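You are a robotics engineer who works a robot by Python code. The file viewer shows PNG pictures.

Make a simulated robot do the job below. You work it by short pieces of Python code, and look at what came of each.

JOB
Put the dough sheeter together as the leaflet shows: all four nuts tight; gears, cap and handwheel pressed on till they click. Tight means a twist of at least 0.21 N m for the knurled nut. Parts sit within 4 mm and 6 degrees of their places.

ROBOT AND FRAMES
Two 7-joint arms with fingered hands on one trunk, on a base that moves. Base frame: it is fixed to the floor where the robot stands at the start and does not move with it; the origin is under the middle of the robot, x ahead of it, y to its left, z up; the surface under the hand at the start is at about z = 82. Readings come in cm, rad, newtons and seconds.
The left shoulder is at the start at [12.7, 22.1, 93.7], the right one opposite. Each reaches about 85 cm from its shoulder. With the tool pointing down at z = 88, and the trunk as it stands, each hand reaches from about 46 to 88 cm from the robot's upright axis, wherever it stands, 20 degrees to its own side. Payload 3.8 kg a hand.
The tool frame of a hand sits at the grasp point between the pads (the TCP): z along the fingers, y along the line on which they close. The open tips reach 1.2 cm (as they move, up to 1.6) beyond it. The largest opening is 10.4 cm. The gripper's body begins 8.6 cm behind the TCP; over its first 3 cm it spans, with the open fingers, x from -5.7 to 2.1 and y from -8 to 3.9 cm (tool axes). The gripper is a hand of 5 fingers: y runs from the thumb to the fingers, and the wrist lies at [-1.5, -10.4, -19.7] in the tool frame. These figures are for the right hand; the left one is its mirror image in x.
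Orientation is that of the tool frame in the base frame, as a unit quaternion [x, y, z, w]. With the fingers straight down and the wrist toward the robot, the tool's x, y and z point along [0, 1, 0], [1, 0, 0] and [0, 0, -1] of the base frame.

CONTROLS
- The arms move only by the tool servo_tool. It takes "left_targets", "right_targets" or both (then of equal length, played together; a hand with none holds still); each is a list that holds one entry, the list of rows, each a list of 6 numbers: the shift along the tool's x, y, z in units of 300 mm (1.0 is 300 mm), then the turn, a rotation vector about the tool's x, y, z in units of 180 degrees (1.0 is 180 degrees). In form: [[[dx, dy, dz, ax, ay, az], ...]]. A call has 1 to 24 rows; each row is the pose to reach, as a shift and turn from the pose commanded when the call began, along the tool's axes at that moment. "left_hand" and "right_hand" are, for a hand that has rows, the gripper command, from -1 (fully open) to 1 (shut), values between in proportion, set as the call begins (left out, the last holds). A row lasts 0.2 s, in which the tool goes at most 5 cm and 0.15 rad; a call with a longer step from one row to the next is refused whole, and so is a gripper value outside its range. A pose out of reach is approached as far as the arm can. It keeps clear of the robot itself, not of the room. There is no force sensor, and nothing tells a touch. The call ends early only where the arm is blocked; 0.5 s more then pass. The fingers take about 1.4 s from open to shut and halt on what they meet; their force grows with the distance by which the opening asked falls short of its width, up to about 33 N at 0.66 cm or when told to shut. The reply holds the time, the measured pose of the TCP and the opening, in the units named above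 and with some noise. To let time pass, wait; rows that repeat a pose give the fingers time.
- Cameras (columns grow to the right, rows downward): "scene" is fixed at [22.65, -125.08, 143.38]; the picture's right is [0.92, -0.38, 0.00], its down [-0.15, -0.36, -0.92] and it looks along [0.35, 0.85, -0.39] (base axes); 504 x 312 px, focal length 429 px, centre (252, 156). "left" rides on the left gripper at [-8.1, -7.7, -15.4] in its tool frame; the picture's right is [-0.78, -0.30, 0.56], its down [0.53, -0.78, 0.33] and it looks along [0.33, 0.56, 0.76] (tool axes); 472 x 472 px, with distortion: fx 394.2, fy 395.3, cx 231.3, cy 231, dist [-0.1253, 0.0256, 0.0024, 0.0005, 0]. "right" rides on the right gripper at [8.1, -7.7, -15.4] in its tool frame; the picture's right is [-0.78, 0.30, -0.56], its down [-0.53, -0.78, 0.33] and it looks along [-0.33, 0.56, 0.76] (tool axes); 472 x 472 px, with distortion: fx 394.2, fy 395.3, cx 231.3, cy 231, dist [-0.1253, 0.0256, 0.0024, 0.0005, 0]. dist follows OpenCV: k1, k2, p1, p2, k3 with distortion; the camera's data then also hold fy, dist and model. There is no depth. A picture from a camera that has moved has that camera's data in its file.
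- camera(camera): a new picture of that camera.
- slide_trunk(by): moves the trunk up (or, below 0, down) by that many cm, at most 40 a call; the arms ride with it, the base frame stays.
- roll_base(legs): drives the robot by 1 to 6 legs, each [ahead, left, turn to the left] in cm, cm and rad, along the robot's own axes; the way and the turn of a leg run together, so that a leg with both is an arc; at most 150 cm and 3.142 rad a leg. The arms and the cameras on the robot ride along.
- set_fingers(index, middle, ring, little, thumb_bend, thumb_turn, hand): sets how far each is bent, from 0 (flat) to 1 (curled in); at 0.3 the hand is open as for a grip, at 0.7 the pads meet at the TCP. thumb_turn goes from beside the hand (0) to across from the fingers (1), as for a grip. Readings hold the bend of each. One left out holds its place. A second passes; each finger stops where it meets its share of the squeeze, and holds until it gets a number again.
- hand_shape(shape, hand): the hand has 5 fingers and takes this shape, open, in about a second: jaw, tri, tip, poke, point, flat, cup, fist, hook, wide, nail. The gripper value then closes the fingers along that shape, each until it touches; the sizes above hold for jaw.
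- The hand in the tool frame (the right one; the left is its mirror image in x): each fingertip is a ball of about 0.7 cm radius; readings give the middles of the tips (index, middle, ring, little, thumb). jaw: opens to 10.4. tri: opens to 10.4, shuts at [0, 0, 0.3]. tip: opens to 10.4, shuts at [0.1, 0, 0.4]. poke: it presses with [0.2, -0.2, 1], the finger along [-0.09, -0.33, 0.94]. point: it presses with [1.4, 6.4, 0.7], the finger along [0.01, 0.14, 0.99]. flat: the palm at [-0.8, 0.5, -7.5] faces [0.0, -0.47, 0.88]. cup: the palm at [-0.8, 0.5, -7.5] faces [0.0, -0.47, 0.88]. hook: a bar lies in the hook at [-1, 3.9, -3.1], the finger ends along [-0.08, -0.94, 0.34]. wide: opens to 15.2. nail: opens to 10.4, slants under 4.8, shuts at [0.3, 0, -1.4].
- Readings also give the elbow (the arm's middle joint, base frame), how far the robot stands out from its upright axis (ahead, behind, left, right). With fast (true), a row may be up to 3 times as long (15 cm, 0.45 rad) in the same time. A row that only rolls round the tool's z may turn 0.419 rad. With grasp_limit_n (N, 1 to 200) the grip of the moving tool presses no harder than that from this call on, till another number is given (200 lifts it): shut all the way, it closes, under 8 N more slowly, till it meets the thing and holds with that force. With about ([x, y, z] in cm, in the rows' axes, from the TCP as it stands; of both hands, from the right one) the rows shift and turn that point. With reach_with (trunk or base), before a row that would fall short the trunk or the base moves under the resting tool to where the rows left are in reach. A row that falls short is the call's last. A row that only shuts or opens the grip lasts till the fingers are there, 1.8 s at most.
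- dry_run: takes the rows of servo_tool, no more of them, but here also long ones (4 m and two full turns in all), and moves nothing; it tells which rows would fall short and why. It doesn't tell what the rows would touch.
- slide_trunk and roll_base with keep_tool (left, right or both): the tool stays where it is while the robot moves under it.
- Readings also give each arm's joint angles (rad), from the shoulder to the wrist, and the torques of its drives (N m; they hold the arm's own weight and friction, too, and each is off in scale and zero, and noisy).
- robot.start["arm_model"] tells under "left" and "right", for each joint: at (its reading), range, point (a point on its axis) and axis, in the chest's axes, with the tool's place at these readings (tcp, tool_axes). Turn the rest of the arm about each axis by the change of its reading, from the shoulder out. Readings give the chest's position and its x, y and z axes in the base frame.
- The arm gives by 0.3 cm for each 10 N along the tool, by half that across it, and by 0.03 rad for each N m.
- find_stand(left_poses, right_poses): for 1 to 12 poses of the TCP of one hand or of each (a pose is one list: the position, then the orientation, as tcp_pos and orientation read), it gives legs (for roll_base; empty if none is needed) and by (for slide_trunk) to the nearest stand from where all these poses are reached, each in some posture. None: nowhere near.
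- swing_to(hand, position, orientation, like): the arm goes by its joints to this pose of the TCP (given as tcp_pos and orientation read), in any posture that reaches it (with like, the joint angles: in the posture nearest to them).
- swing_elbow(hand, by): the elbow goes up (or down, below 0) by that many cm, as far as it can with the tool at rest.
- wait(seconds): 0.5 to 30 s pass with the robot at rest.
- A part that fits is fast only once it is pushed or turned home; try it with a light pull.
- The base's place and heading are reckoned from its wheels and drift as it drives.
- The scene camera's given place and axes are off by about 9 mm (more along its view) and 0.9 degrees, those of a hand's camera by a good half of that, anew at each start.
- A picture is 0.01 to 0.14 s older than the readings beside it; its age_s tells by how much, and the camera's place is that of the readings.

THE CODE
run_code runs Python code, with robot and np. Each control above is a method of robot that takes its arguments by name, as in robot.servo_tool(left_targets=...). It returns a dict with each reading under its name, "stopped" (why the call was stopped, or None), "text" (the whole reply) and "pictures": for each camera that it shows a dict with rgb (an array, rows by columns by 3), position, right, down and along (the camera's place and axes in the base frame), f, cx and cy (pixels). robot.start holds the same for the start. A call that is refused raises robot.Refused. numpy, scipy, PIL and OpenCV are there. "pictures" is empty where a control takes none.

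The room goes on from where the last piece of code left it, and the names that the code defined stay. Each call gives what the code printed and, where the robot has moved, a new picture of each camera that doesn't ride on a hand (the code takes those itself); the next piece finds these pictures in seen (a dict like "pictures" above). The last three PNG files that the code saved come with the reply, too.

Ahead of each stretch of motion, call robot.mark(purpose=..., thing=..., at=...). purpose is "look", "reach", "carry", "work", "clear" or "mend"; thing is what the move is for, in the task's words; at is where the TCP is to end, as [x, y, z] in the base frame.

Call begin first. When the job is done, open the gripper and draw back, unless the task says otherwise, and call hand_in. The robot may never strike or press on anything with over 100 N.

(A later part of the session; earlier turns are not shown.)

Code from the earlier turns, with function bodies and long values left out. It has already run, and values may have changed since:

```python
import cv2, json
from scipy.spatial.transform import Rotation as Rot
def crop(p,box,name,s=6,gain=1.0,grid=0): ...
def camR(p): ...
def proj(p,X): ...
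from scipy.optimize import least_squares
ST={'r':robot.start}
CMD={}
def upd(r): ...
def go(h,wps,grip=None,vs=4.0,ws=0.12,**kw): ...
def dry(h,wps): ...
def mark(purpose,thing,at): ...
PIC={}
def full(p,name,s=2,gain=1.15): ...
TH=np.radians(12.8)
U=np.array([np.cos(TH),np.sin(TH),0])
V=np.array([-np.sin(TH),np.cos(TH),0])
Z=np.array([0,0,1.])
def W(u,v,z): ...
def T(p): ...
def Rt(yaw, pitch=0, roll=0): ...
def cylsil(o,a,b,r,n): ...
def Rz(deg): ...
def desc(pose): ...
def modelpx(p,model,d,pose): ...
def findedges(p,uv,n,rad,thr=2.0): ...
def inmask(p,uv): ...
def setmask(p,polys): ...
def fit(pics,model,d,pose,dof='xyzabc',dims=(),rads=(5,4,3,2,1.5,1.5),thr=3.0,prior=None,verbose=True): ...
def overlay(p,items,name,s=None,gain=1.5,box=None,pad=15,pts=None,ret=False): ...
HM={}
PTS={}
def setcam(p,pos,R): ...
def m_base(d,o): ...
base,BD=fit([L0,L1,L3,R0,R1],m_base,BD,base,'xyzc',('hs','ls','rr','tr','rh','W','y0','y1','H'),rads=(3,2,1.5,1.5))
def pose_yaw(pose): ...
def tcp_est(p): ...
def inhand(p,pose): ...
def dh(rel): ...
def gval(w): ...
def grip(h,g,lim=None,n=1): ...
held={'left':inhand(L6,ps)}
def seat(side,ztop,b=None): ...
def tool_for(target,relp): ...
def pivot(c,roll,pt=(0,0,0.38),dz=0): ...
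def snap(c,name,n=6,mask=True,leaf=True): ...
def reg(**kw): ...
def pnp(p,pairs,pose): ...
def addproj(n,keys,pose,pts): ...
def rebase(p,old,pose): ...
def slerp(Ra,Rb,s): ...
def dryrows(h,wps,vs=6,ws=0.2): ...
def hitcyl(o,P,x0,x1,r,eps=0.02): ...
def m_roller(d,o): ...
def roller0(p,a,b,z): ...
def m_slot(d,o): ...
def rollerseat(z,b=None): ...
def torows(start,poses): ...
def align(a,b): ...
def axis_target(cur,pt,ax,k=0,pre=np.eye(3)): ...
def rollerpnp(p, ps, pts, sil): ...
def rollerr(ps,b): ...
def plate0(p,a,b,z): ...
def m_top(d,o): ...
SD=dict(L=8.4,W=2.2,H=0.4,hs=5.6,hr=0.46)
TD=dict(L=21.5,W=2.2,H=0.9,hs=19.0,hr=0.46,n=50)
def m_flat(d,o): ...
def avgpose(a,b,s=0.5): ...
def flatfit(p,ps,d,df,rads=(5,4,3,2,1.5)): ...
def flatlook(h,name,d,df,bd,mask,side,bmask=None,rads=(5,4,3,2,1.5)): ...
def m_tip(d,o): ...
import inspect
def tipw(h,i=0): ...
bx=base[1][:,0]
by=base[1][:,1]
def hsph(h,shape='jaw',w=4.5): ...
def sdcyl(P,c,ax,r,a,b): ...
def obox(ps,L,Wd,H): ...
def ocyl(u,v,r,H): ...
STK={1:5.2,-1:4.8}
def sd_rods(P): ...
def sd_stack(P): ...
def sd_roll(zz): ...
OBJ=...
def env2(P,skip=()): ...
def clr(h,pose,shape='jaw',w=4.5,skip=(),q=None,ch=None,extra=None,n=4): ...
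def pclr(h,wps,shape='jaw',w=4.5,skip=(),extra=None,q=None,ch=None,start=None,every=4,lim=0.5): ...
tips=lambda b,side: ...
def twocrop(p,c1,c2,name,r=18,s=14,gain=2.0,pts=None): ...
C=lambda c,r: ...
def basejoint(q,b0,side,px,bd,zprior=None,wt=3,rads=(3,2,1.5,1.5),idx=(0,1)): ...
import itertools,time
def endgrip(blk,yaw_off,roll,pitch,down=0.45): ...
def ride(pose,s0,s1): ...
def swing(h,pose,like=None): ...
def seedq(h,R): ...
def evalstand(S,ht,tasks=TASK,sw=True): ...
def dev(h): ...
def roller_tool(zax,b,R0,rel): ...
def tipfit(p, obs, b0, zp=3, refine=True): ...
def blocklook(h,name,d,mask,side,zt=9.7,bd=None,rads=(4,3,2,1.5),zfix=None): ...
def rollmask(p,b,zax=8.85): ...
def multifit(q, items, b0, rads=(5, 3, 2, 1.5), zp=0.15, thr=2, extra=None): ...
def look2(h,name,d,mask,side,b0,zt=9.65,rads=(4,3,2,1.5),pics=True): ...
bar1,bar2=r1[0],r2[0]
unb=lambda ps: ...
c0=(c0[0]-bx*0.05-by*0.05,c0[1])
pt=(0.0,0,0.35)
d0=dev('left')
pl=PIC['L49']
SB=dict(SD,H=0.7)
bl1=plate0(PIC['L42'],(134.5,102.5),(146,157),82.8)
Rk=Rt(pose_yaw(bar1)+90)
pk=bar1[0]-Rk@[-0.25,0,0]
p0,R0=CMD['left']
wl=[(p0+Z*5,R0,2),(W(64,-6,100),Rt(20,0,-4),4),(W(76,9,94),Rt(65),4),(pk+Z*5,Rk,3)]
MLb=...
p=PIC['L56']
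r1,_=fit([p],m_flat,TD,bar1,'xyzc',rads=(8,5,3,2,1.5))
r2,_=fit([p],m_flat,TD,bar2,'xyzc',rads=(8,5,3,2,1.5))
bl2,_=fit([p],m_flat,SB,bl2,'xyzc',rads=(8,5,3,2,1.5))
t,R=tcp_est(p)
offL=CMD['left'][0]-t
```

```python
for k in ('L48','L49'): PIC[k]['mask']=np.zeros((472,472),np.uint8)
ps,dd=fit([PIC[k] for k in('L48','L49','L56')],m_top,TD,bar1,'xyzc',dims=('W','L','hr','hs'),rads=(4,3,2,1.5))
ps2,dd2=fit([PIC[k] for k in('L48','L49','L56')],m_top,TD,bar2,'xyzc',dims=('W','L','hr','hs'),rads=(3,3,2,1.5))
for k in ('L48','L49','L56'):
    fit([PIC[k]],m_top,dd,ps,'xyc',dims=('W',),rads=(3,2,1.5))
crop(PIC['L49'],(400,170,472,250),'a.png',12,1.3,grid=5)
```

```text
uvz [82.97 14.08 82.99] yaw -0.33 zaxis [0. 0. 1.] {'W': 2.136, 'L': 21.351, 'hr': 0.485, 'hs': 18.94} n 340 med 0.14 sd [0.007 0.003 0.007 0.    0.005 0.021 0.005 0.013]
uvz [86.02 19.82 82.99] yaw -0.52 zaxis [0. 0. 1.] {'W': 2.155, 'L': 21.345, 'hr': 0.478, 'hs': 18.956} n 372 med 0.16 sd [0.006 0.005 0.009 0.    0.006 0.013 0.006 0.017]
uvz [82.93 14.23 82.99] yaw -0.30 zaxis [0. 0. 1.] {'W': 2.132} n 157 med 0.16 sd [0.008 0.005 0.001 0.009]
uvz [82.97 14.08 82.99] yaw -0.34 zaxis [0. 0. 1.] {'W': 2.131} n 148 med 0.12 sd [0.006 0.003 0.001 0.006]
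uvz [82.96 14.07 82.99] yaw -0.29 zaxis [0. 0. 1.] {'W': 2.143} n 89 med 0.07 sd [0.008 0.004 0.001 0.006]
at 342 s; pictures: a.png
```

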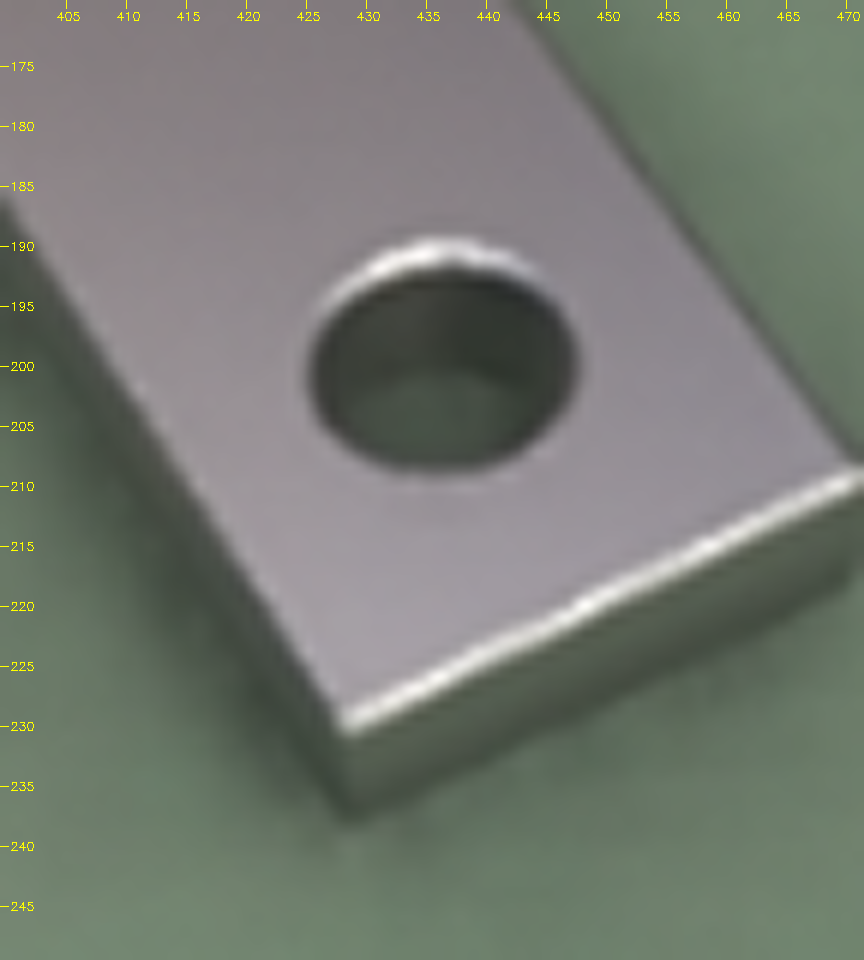

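```python
TD.update(W=2.135,L=21.37,H=0.88,hr=0.48,hs=19.0); bar1=(W(82.96,14.07,82.99),ps[1]); bar2=(W(86.02,19.85,82.99),ps2[1]); OBJ['blue2']=obox(bl2,8.4,2.2,0.8)
Rk=Rt(pose_yaw(bar1)+90); pk=bar1[0]-Rk@[-0.25,-0.05,0]+offL*[1,1,0]; pk[2]=81.15
go('left',[(pk+Z*1.3,Rk,2),(pk,Rk,0.6)])
grip('left',1,20)
go('left',[(pk+Z*0.1,Rk,0.05),(pk+Z*1.7,Rk,0.55)])
print(ST['r']['left_fingertips'],ST['r']['left_bend'])
p=snap('left','L57',mask=False); full(p,'a.png',2,1.3)
s=snap('scene','S11',n=12,mask=False); crop(s,(180,95,270,160),'b.png',11,1.5,grid=10)
```

```text
left uvz [82.82 14.36 81.47] d [0.07 0.06 0.32] drot [-0.   0.2 -0.1] yaw 89.6 z [-0.  0. -1.] w 3.34 q [ 1.48  0.88 -1.56  0.98  0.97 -1.65  2.08] elb [ 52.  16. 109.] t 343.1
left uvz [82.79 14.37 81.52] d [0.04 0.07 0.37] drot [-0.1  0.2  0.1] yaw 89.8 z [-0. -0. -1.] w 1.53 q [ 1.48  0.87 -1.56  0.98  0.97 -1.65  2.08] elb [ 52.  16. 109.] t 345.2
[[-0.79, 1.41, -1.32], [0.93, -0.23, -5.74], [2.44, -0.62, -6.39], [3.69, -0.6, -6.85], [-0.29, -1.66, -1.49]] [0.73, 1.0, 1.0, 1.0, 0.5, 1.0]
left uvz [82.78 14.62 82.75] d [ 0.03  0.32 -0.1 ] drot [-0.2  0.3 -0.1] yaw 89.6 z [-0.01 -0.   -1.  ] w 1.43 q [ 1.5   0.9  -1.55  1.    0.97 -1.68  2.07] elb [ 51.  16. 109.] t 346.8
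[[-0.4, 1.58, -1.31], [0.87, -0.26, -5.87], [2.49, -0.35, -6.51], [3.72, -0.68, -6.98], [-0.45, -1.73, -1.47]] [0.73, 1.0, 1.0, 1.0, 0.5, 1.0]
L57 leaf pts 0
at 347 s; pictures: scene, a.png, b.png
```

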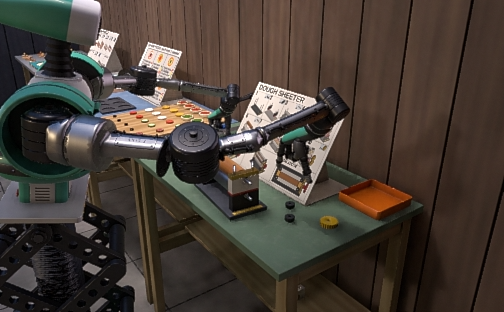

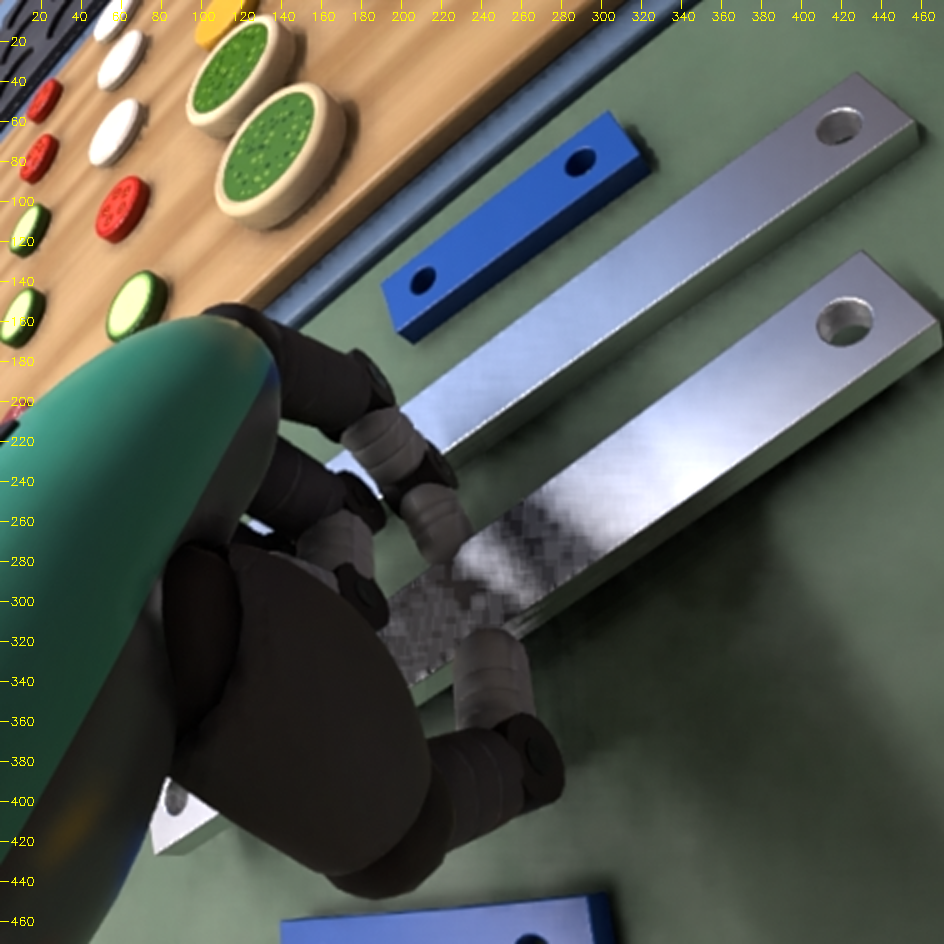

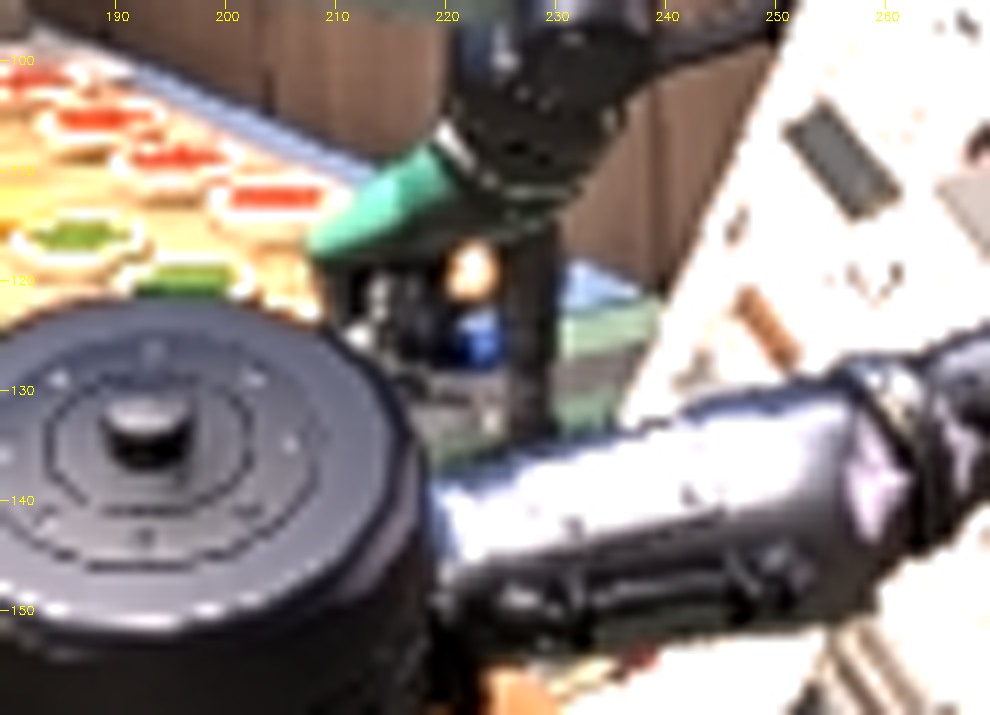

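```python
MLb=[[(0,212),(30,183),(105,150),(165,162),(205,195),(230,235),(238,268),(226,282),(205,285),(196,300),(196,318),(208,345),(216,366),(226,364),(225,325),(242,311),(262,318),(268,356),(284,375),(282,402),(225,422),(215,442),(180,452),(112,410),(85,387),(74,415),(45,472),(0,472)]]
p=PIC['L57']; setmask(p,MLb)
ps=pnp(p,[((10.68,1.07,0),(428.5,124.5)),((10.68,-1.07,0),(470,161)),((9.5,0,0),(422.5,160.5)),((-9.5,0,0),(88,399)),((-10.68,-1.07,0),(78,427))],(bar1[0]+Z*1.5,bar1[1])); print(desc(ps))
ps,_=fit([p],m_top,TD,ps,'xyzabc',rads=(4,3,2,1.5),thr=2); held['left']=inhand(p,ps); print(dh(held['left']))
overlay(p,[(m_top,TD,ps)],'a.png',gain=1.2); print([T(ps[0]+ps[1][:,0]*s).round(2) for s in(-10.7,10.7)])
```

```text
pnp res 1.7
uvz [83.26 14.44 84.28] yaw 3.37 zaxis [ 0.025 -0.043  0.999]
uvz [83.22 14.45 84.31] yaw 3.16 zaxis [0.018 0.01  1.   ] {} n 102 med 0.10 sd [0.016 0.023 0.031 0.007 0.007 0.003]
pos [-0.23 -0.12 -1.44] x [-0.998  0.063  0.012] z [-0.012  0.01  -1.   ]
[array([72.54, 13.87, 84.51]), array([93.9 , 15.04, 84.11])]
at 347 s; pictures: a.png
```

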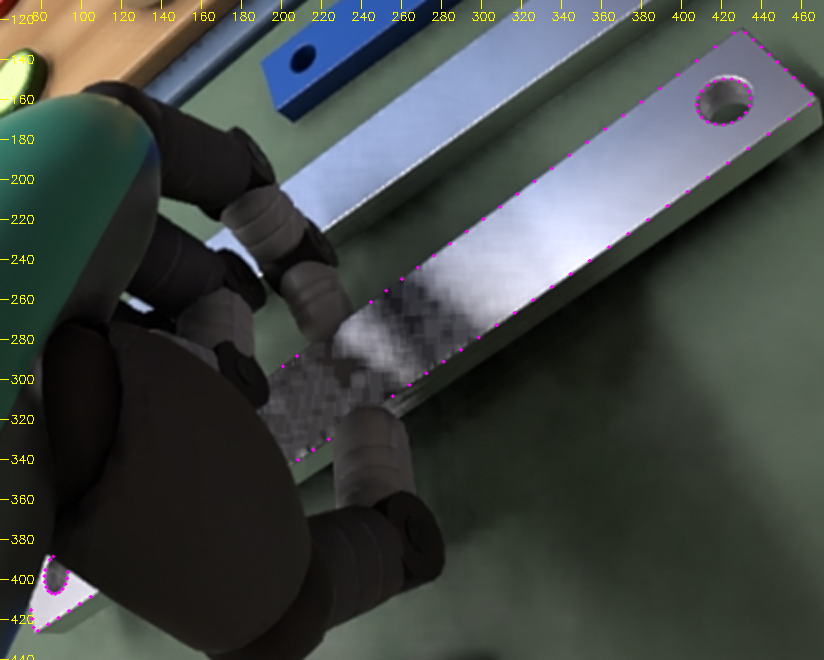

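```python
def barseat(sx,ztop,b):
    x=-b[1][:,1]; return (b[0]+b[1]@np.array([sx*2.8,0,ztop]),np.c_[x,np.cross(Z,x),Z])
def barerr(ps,sx,b): return np.array([b[1].T@(ps[0]+ps[1]@np.array([s*9.5,0,-0.88])-b[0])-[sx*2.8,-s*9.5,13.42] for s in(1,-1)]).round(3)
base=(W(56.08,-30.33,83.48),Rz(-6.25+np.degrees(TH)))
OBJ.pop('bar1',None)
BRP=np.array([[x,y,z] for x in np.linspace(-10.7,10.7,15) for y in(-1.1,1.1) for z in(0,-0.9)])
tg=tool_for(barseat(1,13.42+0.88+2.3,base),held['left']); p0,R0=CMD['left']
wl=[(p0+Z*4-U*1.5,R0,1.5),(W(73,10,95),Rt(70),3),(W(64,-6,100),Rt(35),3.5),(tg[0]+Z*1.2+V*6,slerp(Rt(35),tg[1],0.85),3.5),(tg[0],tg[1],2)]
q=pclr('left',wl,'nail',2.2,('table',),every=6,extra=held['left'][0]+BRP@held['left'][1].T); dry('left',wl)
```

```text
[82.3 14.3 84.2] [(3.0, 'bar2', 'finger'), (3.0, 'blue1', 'part'), (6.0, 'leaflet', 'wrist')] e 0.000 jm 0.29
[74.7 10.9 93.4] [(6.7, 'leaflet', 'cam'), (11.0, 'blue1', 'part'), (11.0, 'wheel', 'part')] e 0.000 jm 0.10
[67.4 -0.  98.1] [(3.1, 'leaflet', 'part'), (7.6, 'wedge', 'part'), (14.2, 'wheel', 'part')] e 0.000 jm 0.03
[ 62.3 -12.1  99.9] [(5.8, 'rods', 'part'), (7.0, 'stack', 'part'), (9.3, 'wood', 'part')] e 0.000 jm 0.07
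[ 59.  -24.4  99.8] [(3.5, 'rods', 'part'), (5.9, 'wood', 'part'), (6.2, 'stack', 'part')] e 0.000 jm 0.23
[ 59.  -30.4  98.6] [(2.4, 'rods', 'part'), (4.8, 'wood', 'tip'), (5.0, 'stack', 'part')] e 0.000 jm 0.31
q [ 1.76  0.51 -1.47  1.99  0.98 -1.69  1.6 ]
every row is in reach
left
at 347 s; pictures: scene
```

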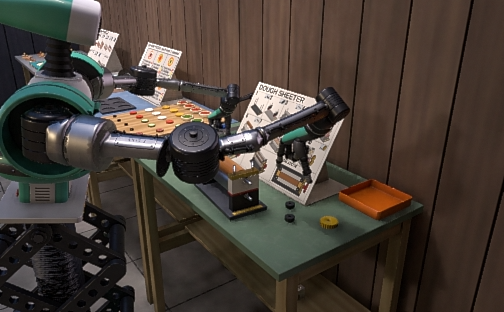

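```python
wl=[(p0+Z*4-U*1.5,R0,1.5),(W(71.5,11,95),Rt(70),3),(W(62.5,-6,100),Rt(32),3.5),(tg[0]+Z*1.2+V*6,slerp(Rt(35),tg[1],0.85),3.5),(tg[0],tg[1],2)]
mark('carry','tie bar',tg[0]-Z*4.7)
go('left',wl,ws=0.1); print(ST['r']['left_fingertips'])
p=snap('left','L58',mask=False); full(p,'a.png',2,1.3)
pr=snap('right','R76',mask=False); full(pr,'b.png',2,1.3)
```

```text
left uvz [ 58.96 -30.35  98.82] d [-0.08  0.1   0.18] drot [ 0.3  0.  -0.2] yaw -10.1 z [ 0.01 -0.01 -1.  ] w 1.41 q [ 1.76  0.52 -1.48  1.99  0.99 -1.69  1.59] elb [ 54.   5. 115.] t 353.0
[[-0.6, 1.49, -1.16], [0.87, -0.26, -5.87], [2.49, -0.35, -6.51], [3.72, -0.68, -6.98], [-0.33, -1.74, -1.55]]
L58 leaf pts 19
R76 leaf pts 19
at 353 s; pictures: scene, a.png, b.png
```

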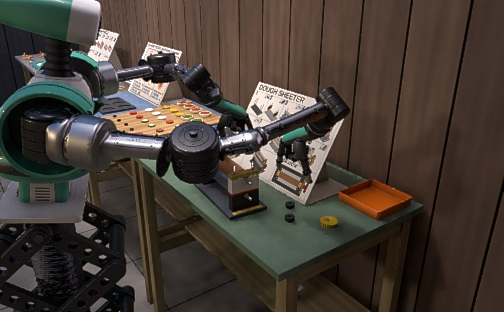

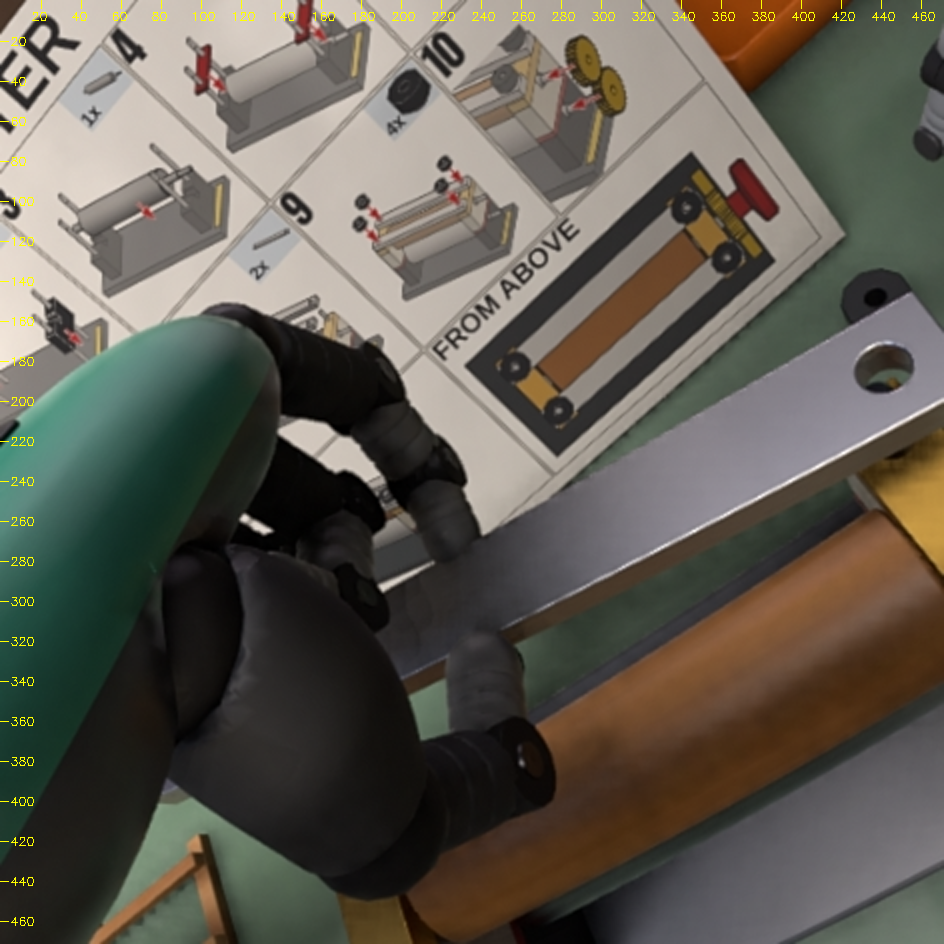

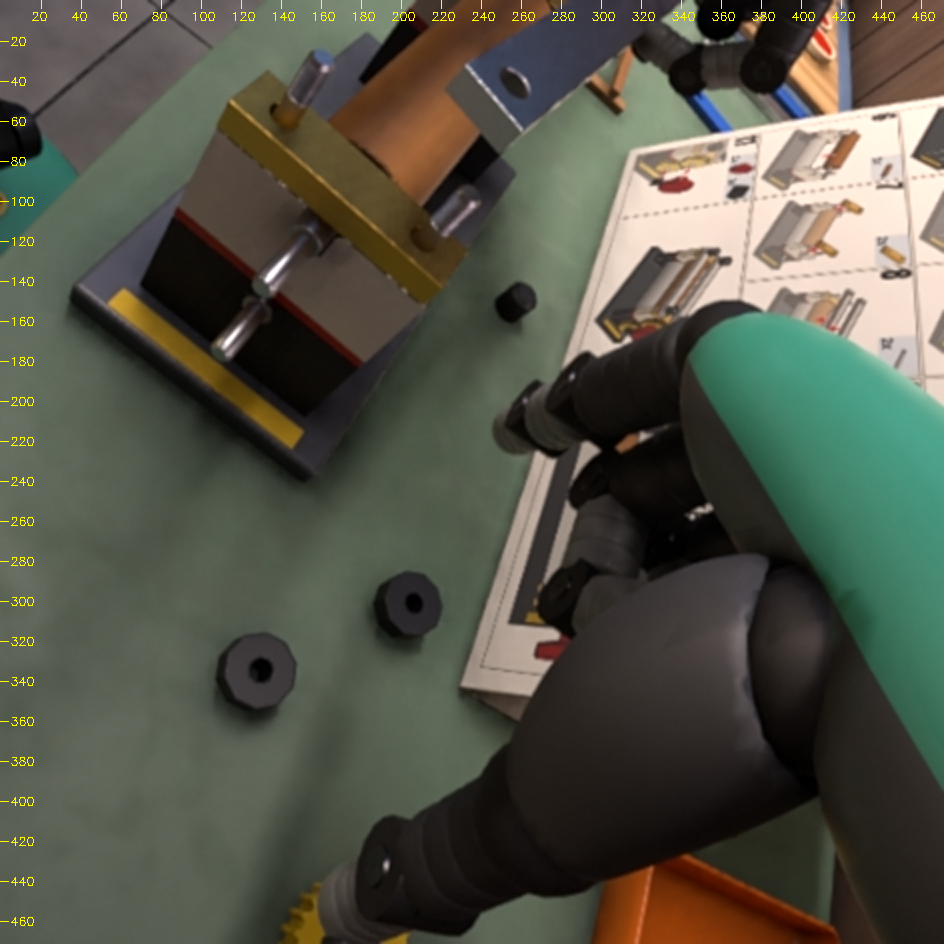

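```python
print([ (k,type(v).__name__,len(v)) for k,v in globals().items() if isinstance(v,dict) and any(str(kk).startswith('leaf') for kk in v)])
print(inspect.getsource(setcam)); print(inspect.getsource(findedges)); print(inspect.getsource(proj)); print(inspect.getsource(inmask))
p=PIC['L58']; setmask(p,MLb)
ps=pnp(p,[((10.68,1.07,0),(456,146)),((9.5,0,0),(441.5,183)),((-10.68,-1.07,0),(82,394))],barseat(1,16.6,base)); print(desc(ps))
ps,_=fit([p],m_top,TD,ps,'xyzabc',rads=(6,4,3,2,1.5),thr=2,prior=[1,1,.3,.03,.03,.2]); print(dh(inhand(p,ps)))
overlay(p,[(m_top,TD,ps)],'a.png',gain=1.4); overlay(PIC['R76'],[(m_top,TD,ps),(m_top,SD,seat(-1,10.75))],'b.png',gain=1.4,box=(90,0,350,170),s=4)
```

```text
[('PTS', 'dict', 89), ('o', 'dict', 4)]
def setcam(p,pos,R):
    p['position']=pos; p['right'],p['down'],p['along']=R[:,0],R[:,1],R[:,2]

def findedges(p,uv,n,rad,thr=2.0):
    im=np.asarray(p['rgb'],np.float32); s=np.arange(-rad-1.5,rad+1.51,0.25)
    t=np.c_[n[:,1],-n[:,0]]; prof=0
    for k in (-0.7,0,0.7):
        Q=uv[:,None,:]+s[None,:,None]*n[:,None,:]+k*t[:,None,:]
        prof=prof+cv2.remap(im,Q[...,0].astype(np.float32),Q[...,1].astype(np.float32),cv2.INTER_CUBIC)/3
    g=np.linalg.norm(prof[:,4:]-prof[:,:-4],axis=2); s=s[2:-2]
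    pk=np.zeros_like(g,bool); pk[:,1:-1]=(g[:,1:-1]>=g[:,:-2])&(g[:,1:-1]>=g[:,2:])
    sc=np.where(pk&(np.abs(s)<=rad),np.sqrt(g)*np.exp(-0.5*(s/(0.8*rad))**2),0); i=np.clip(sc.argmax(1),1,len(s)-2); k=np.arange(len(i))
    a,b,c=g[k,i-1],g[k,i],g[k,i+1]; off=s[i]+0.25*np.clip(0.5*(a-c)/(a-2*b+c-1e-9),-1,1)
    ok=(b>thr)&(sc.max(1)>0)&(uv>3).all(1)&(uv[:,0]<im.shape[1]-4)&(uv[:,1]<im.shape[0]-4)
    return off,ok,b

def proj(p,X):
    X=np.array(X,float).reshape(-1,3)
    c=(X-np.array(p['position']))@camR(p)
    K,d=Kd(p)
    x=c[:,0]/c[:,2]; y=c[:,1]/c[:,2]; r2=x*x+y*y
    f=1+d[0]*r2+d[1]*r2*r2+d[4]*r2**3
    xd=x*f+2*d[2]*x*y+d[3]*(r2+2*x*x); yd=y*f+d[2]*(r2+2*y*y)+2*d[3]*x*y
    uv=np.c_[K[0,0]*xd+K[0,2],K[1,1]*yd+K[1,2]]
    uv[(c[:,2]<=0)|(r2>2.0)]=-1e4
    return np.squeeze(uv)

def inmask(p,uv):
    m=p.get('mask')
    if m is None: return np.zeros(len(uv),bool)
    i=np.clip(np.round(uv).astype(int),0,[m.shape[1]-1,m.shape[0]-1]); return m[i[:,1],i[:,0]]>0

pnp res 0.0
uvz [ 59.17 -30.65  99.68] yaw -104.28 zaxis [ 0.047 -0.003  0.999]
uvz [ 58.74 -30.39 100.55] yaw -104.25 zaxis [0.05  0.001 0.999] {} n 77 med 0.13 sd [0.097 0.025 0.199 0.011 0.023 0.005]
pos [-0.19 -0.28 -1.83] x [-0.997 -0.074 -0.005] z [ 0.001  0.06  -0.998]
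at 353 s; pictures: a.png, b.png
```

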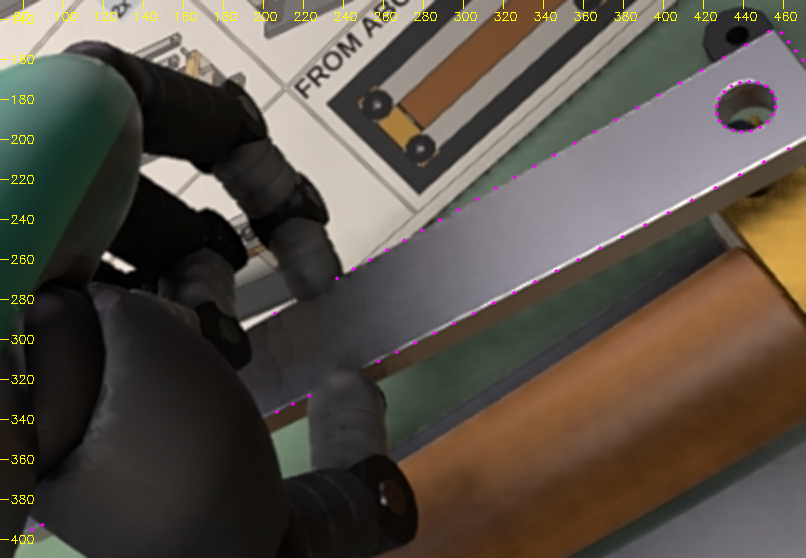

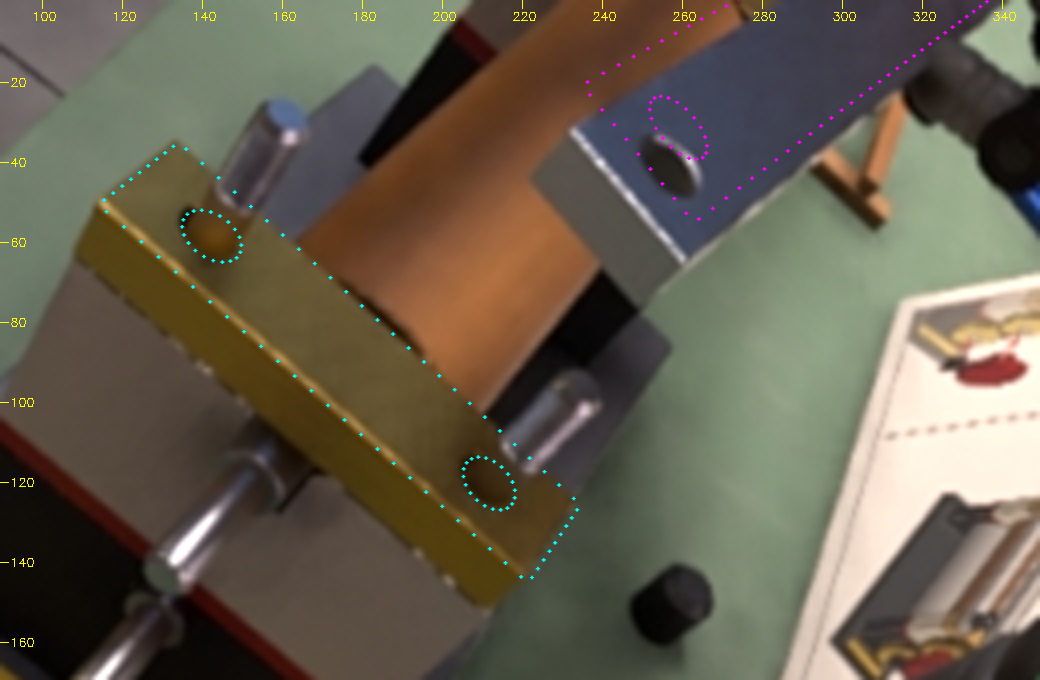

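```python
def hullmask(p,model,d,ps,dil=7):
    o=ps[1].T@(np.array(p['position'])-ps[0]); E,_=model(d,o); uv=proj(p,E[:,:3]@ps[1].T+ps[0]); uv=uv[(uv>-5000).all(1)]
    m=np.zeros(p['rgb'].shape[:2],np.uint8)
    if len(uv)>2: cv2.fillConvexPoly(m,cv2.convexHull(np.clip(uv,-3000,3000).astype(np.int32)),1)
    return cv2.dilate(m,np.ones((dil,dil),np.uint8))
def m_wood(d,o):
    E=cylsil(o,(0,-8.19,0),(0,8.19,0),2.2,40); return E,np.ones(len(E),bool)
def joint(pics,model,d,ps,statics,prior=(1,1,1,.05,.05,.2),rads=(4,3,2,1.5),thr=2,b0=None,bp=0.06,ws=1.0,occ=(),pts=None,verbose=True):
    b0=b0 or base; n=len(pics); x=np.zeros(10+6*n); RV=lambda v:Rot.from_rotvec(v).as_matrix()
    def st(x):
        P=(ps[0]+x[:3],ps[1]@RV(x[3:6])); B=(b0[0]+x[6:9],Rz(np.degrees(x[9]))@b0[1]); Q=[]
        for i,p in enumerate(pics):
            q=dict(p); y=x[10+6*i:16+6*i]; setcam(q,np.array(p['position'])+y[:3],RV(y[3:])@camR(p)); Q.append(q)
        return P,B,Q
    sp=lambda B,it:(B[0]+B[1]@np.array(it[2],float),B[1] if len(it)<5 else B[1]@it[4])
    LF=[(np.array([PTS[k] for k in p.get('obs',{}) if k in PTS and k.startswith('leaf')]),np.array([v for k,v in p.get('obs',{}).items() if k in PTS and k.startswith('leaf')])) for p in pics]
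    for rad in rads:
        P,B,Q=st(x); ob=[]
        for i,q in enumerate(Q):
            hm=q['mask']|hullmask(q,model,d,P)
            for o in occ: hm=hm|hullmask(q,o[0],o[1],sp(B,o))
            wm=rollmask(q,B)
            for it in [None]+list(statics):
                md,dd,pp=(model,d,P) if it is None else (it[0],it[1],sp(B,it))
                uv,nn,vis=modelpx(q,md,dd,pp); r_=rad if it is None else min(rad,3); off,ok,g=findedges(q,uv,nn,r_,thr)
                mk=q['mask'] if it is None else (hm|wm if it[3] else hm)
                ok&=vis&~inmask({'mask':mk},uv)
                if ok.any(): ob.append((i,it,ok,(uv+off[:,None]*nn)[ok],nn[ok],np.clip(g[ok]/12,0.4,1)*(1 if it is None else ws)))
        def f(x):
            P,B,Q=st(x); r=[]
            for i,it,ok,T_,nn,w in ob:
                md,dd,pp=(model,d,P) if it is None else (it[0],it[1],sp(B,it)); r.append(((modelpx(Q[i],md,dd,pp)[0][ok]-T_)*nn).sum(1)*w)
            for i,(X,uv) in enumerate(LF):
                if len(X): r.append((proj(Q[i],X).reshape(-1,2)-uv).ravel()*0.7)
            for i,fr,X,uv,w in (pts or []):
                F=P if fr=='p' else B; r.append((proj(Q[i],F[0]+F[1]@np.array(X,float))-uv)*w)
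            r+=[0.3*x[:6]/np.array(prior),0.3*x[6:10]/[bp,bp,bp,0.002],0.3*x[10:]/np.tile([.12,.12,.12,.003,.003,.003],n)]
            return np.concatenate(r)
        s=least_squares(f,x,loss='soft_l1' if rad>2 else 'cauchy',f_scale=max(0.35,rad/6),max_nfev=8); x=s.x
    P,B,Q=st(x)
    if verbose: print(desc(P),'| base',T(B[0]).round(2),'%.2f'%pose_yaw(B),'cam',x[10:].reshape(-1,6)[:,:3].round(2).tolist(),'n',[(o[0],int(o[2].sum())) for o in ob],'med %.2f'%np.median(np.abs(s.fun)))
    return P,B,Q
BDX=dict(BD,z0=[10.8,10.8],occ=[((-4.2,8.4,0),(4.2,10.6,10.75)),((-4.2,-10.6,0),(4.2,-8.4,10.75)),((-2.1,-8.2,2),(2.1,8.2,10.6))])
BRt=dict(SD,W=2.14,L=8.34,hr=0.47,n=40)
STAT=[(m_base,BDX,(0,0,0),False),(m_top,BRt,(0,-9.5,10.75),True),(m_top,BRt,(0,9.5,10.75),True),(m_wood,{},(0,0,8.85),False)]
MRo=[HM['right'],[(314,0),(472,0),(472,55),(330,55)]]
pL,pR=PIC['L58'],PIC['R76']; setmask(pR,MRo)
t0=time.time()
ps=(ps[0]+np.array(pL['along'])*0+(ps[0]-np.array(pL['position']))*0.04,ps[1])
P,B,Q=joint([pL,pR],m_flat,TD,ps,STAT,rads=(6,4,3,2,1.5)); print(time.time()-t0); print(barerr(P,1,B),dh(inhand(Q[0],P)))
def show2(Q,P,B,model,d,stat,boxes=((40,130,472,472),(90,0,350,170)),gain=1.4):
    for q,nm,bx_ in zip(Q,('a.png','b.png'),boxes): overlay(q,[(model,d,P)]+[(it[0],it[1],(B[0]+B[1]@np.array(it[2],float),B[1] if len(it)<5 else B[1]@it[4])) for it in stat],nm,gain=gain,box=bx_,s=int(1100//(bx_[2]-bx_[0])))
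show2(Q,P,B,m_flat,TD,STAT)
```

```text
uvz [ 58.84 -30.62 100.5 ] yaw -103.94 zaxis [ 0.029 -0.008  1.   ] | base [ 55.98 -30.42  83.68] -6.28 cam [[0.17, -0.48, 0.15], [-0.05, -0.04, 0.51]] n [(0, 183), (0, 32), (0, 13), (0, 8), (0, 61), (1, 135), (1, 242), (1, 86), (1, 46)] med 0.23
19.312840938568115
[[-1.227  0.202  2.519]
 [ 1.306  0.032  2.527]] pos [-0.15 -0.16 -1.57] x [-0.997 -0.074 -0.006] z [ 0.004  0.034 -0.999]
at 353 s; pictures: a.png, b.png
```

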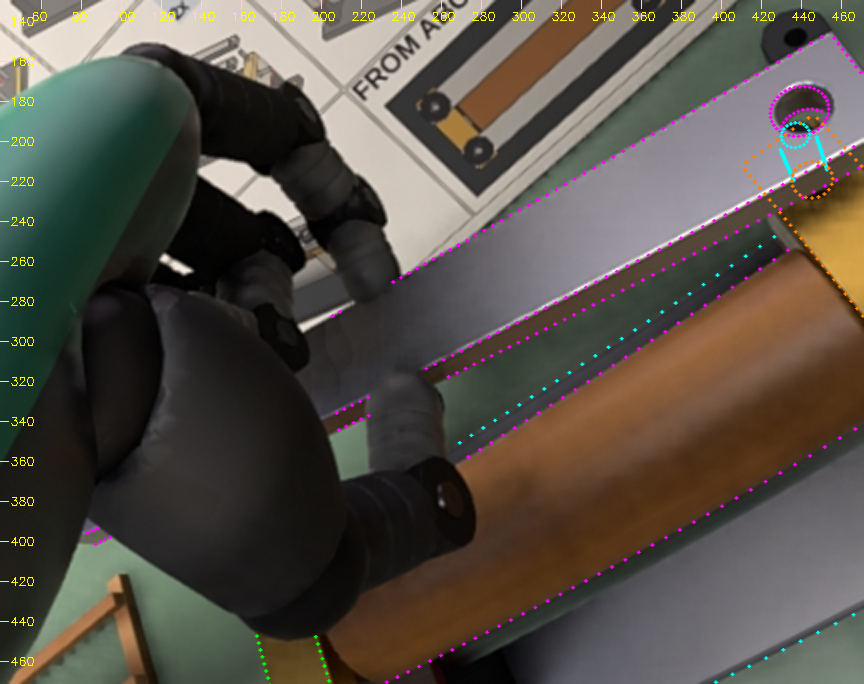

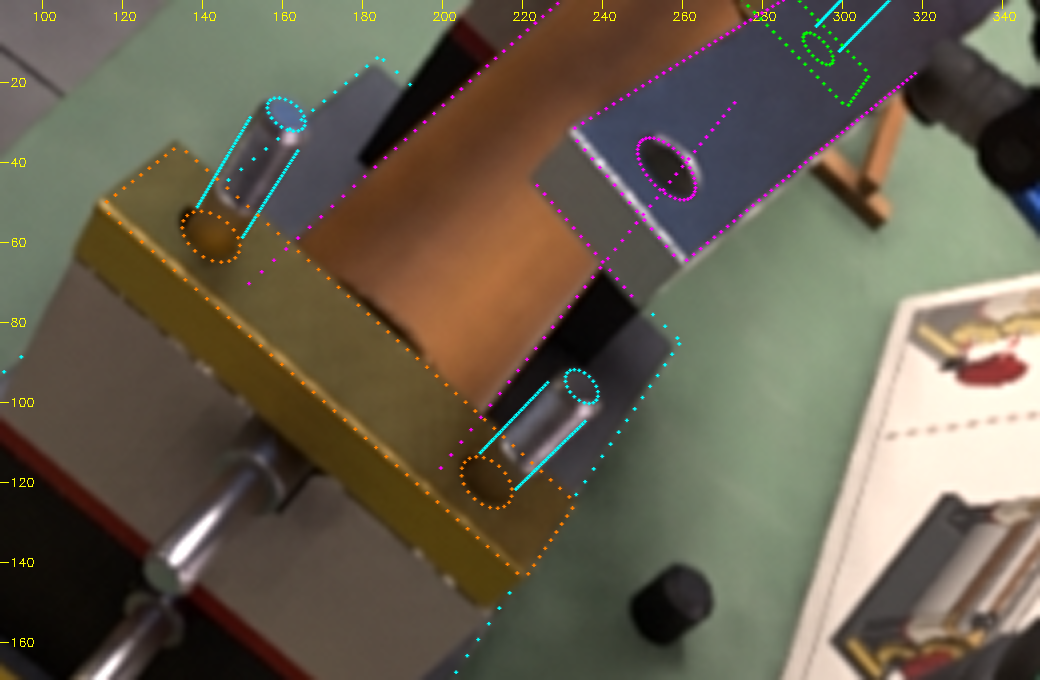

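```python
def cmd_for2(q,cur,target):
    h=q['cam']; pc,Rc=q['cmd'][h]; t,R=tcp_est(q); dR=target[1]@cur[1].T; t2=target[0]+dR@(t-cur[0]); return (pc+(t2-t),dR@Rc)
held['left']=inhand(Q[0],P)
tgt=barseat(1,13.42+0.88+0.5,B); tgt=(tgt[0],align(P[1][:,0],tgt[1][:,0])@P[1]); tgt=(tgt[0],slerp(tgt[1],barseat(1,0,B)[1],0.5))
c=cmd_for2(Q[0],P,tgt)
go('left',[(c[0]+Z*1.0,c[1],0.6),(c[0],c[1],0.4)],ws=0.035)
def barlook(n1,n2,sx,stat,rads=(5,3,2,1.5),mR=None,occ=()):
    pL=snap('left',n1,mask=False); setmask(pL,MLb); pR=snap('right',n2,mask=False); setmask(pR,mR or MRo); t,R=tcp_est(pL); old=held['left']
    P,B,Q=joint([pL,pR],m_flat,TD,(t+R@old[0],R@old[1]),stat,rads=rads,ws=0.6,occ=occ); held['left']=inhand(Q[0],P); print(barerr(P,sx,B),dh(held['left']),ST['r']['left_fingertips'][0],ST['r']['left_fingertips'][4])
    show2(Q,P,B,m_flat,TD,stat); return P,B,Q
P,B,Q=barlook('L59','R77',1,STAT)
twocrop(Q[0],(441,185),(92,392),'c.png',r=24,s=11,gain=1.6,pts=np.vstack([C(t,0.29) for t in (tips(B,-1)[0],tips(B,1)[0])]))
```

```text
left uvz [ 58.97 -30.46  96.77] d [0.01 0.07 0.15] drot [ 0.1  0.  -0.2] yaw -2.4 z [ 0.02 -0.01 -1.  ] w 1.37 q [ 1.75  0.47 -1.52  1.97  0.96 -1.75  1.75] elb [ 55.   4. 115.] t 355.2
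L59 leaf pts 18
R77 leaf pts 19
uvz [ 58.77 -30.72  98.54] yaw -95.19 zaxis [0.017 0.014 1.   ] | base [ 56.03 -30.35  83.71] -6.45 cam [[0.32, -0.24, 0.12], [-0.07, 0.12, 0.53]] n [(0, 205), (0, 40), (0, 28), (0, 17), (0, 60), (1, 225), (1, 207), (1, 87), (1, 35)] med 0.20
[[ 0.16  -0.072  0.674]
 [-0.256 -0.078  0.381]] pos [-0.24 -0.23 -1.62] x [-0.999 -0.05  -0.015] z [ 0.014  0.034 -0.999] [-0.66, 1.36, -1.26] [-0.42, -1.68, -1.44]
at 355 s; pictures: scene, a.png, b.png, c.png
```

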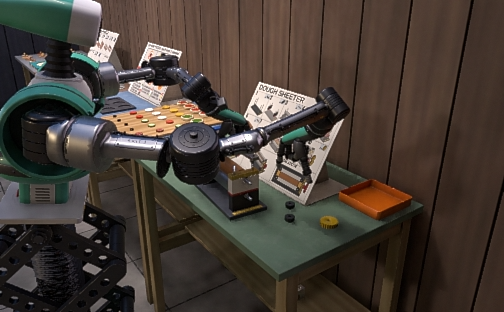

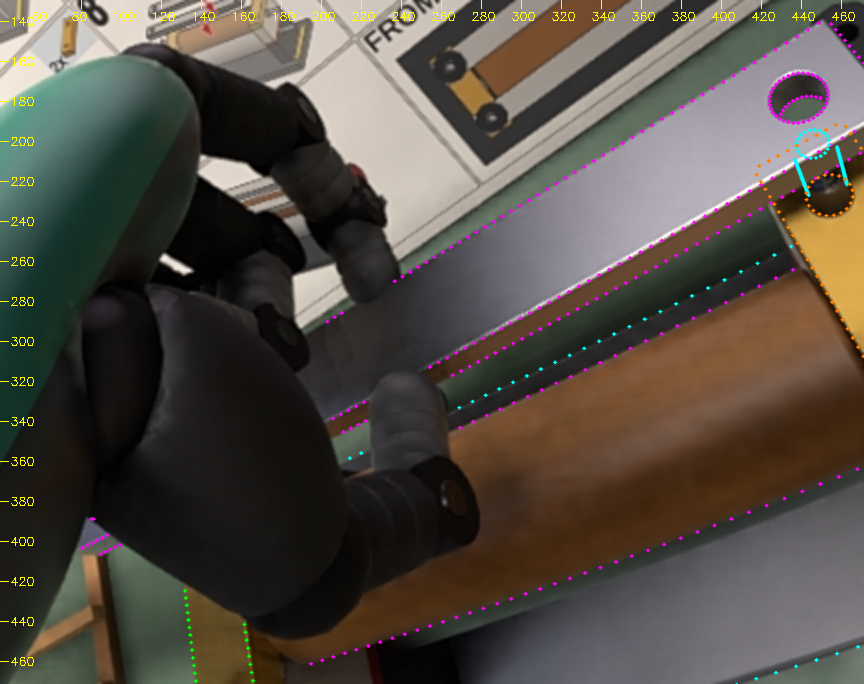

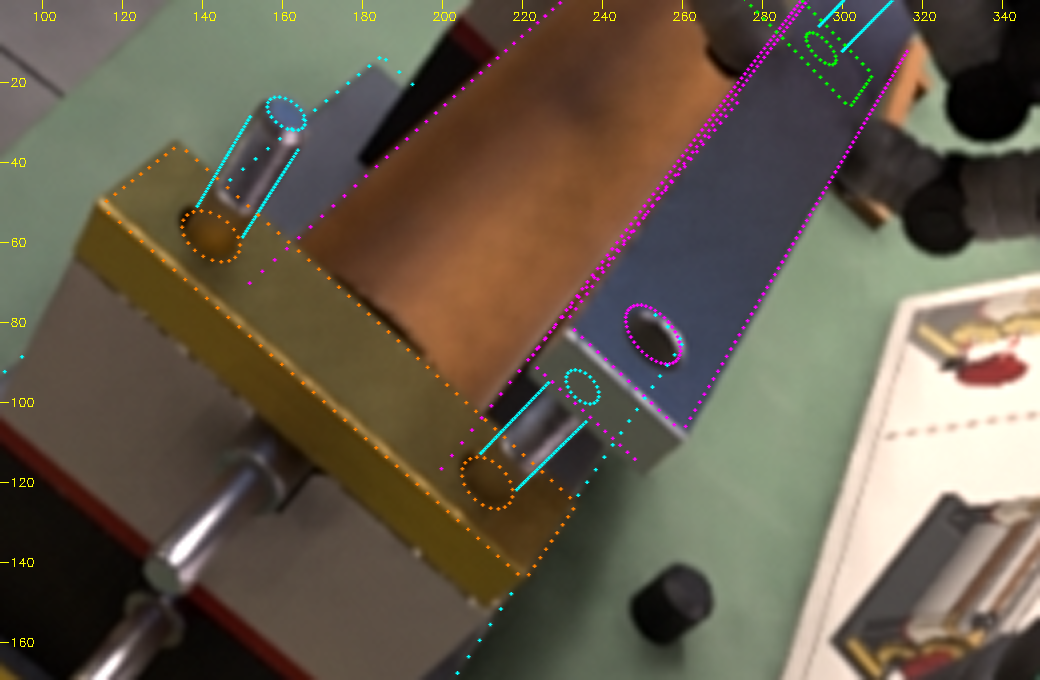

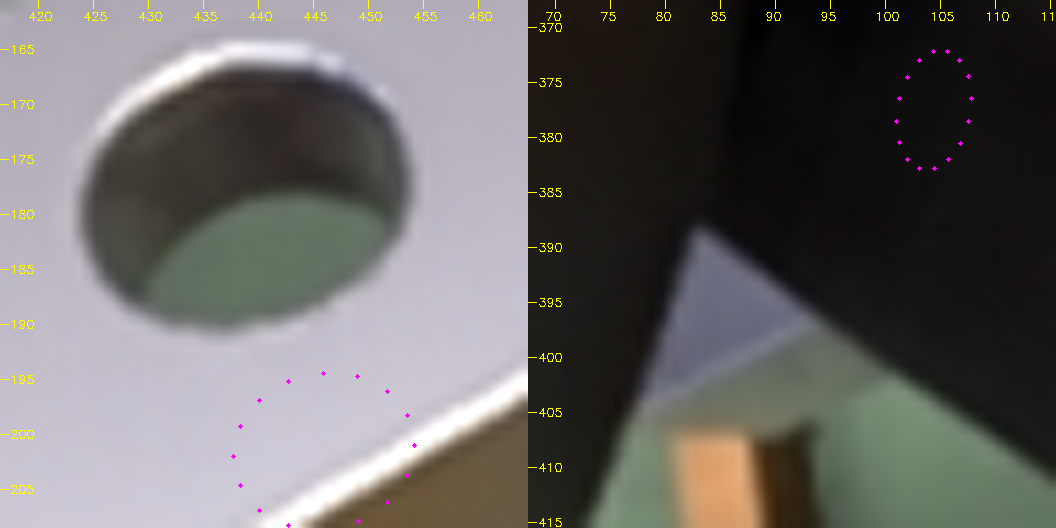

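```python
def bartgt(sx,gr,gl,B,P,dx=(0,0),dy=0):
    a=B[0]+B[1]@np.array([sx*2.8+dx[0],-9.5+dy,13.42+gr]); b_=B[0]+B[1]@np.array([sx*2.8+dx[1],9.5+dy,13.42+gl]); x=(a-b_)/np.linalg.norm(a-b_)
    R=align(P[1][:,0],x)@P[1]; return ((a+b_)/2+R[:,2]*0.88,R)
c=cmd_for2(Q[0],P,bartgt(1,0.15,0.6,B,P))
go('left',[(c[0],c[1],0.1)],ws=0.012)
MRo=[HM['right'],[(300,25),(312,22),(325,0),(472,0),(472,75),(320,75),(297,48)],[(260,0),(288,0),(276,24),(262,18)]]
P,B,Q=barlook('L60','R78',1,STAT,rads=(4,3,2,1.5))
twocrop(Q[0],(441,185),(92,392),'c.png',r=24,s=11,gain=1.6,pts=np.vstack([C(t,0.29) for t in (tips(B,-1)[0],tips(B,1)[0])]))
```

```text
left uvz [ 58.97 -30.44  96.76] d [-0.05 -0.01  0.28] drot [-0.4 -0.2  0.1] yaw -3.5 z [ 0.03  0.02 -1.  ] w 1.37 q [ 1.76  0.46 -1.53  1.96  0.96 -1.76  1.72] elb [ 55.   4. 115.] t 356.1
L60 leaf pts 18
R78 leaf pts 19
uvz [ 58.85 -30.62  98.61] yaw -96.31 zaxis [ 0.023 -0.002  1.   ] | base [ 56.04 -30.26  83.6 ] -6.36 cam [[0.35, 0.22, 0.31], [-0.11, 0.15, 0.32]] n [(0, 205), (0, 34), (0, 22), (0, 15), (0, 60), (1, 151), (1, 202), (1, 84), (1, 35)] med 0.17
[[ 0.017 -0.044  0.722]
 [ 0.    -0.044  0.703]] pos [-0.23 -0.25 -1.65] x [-0.999 -0.051 -0.019] z [ 0.017  0.038 -0.999] [-0.66, 1.36, -1.26] [-0.42, -1.68, -1.44]
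at 356 s; pictures: scene, a.png, b.png, c.png
```

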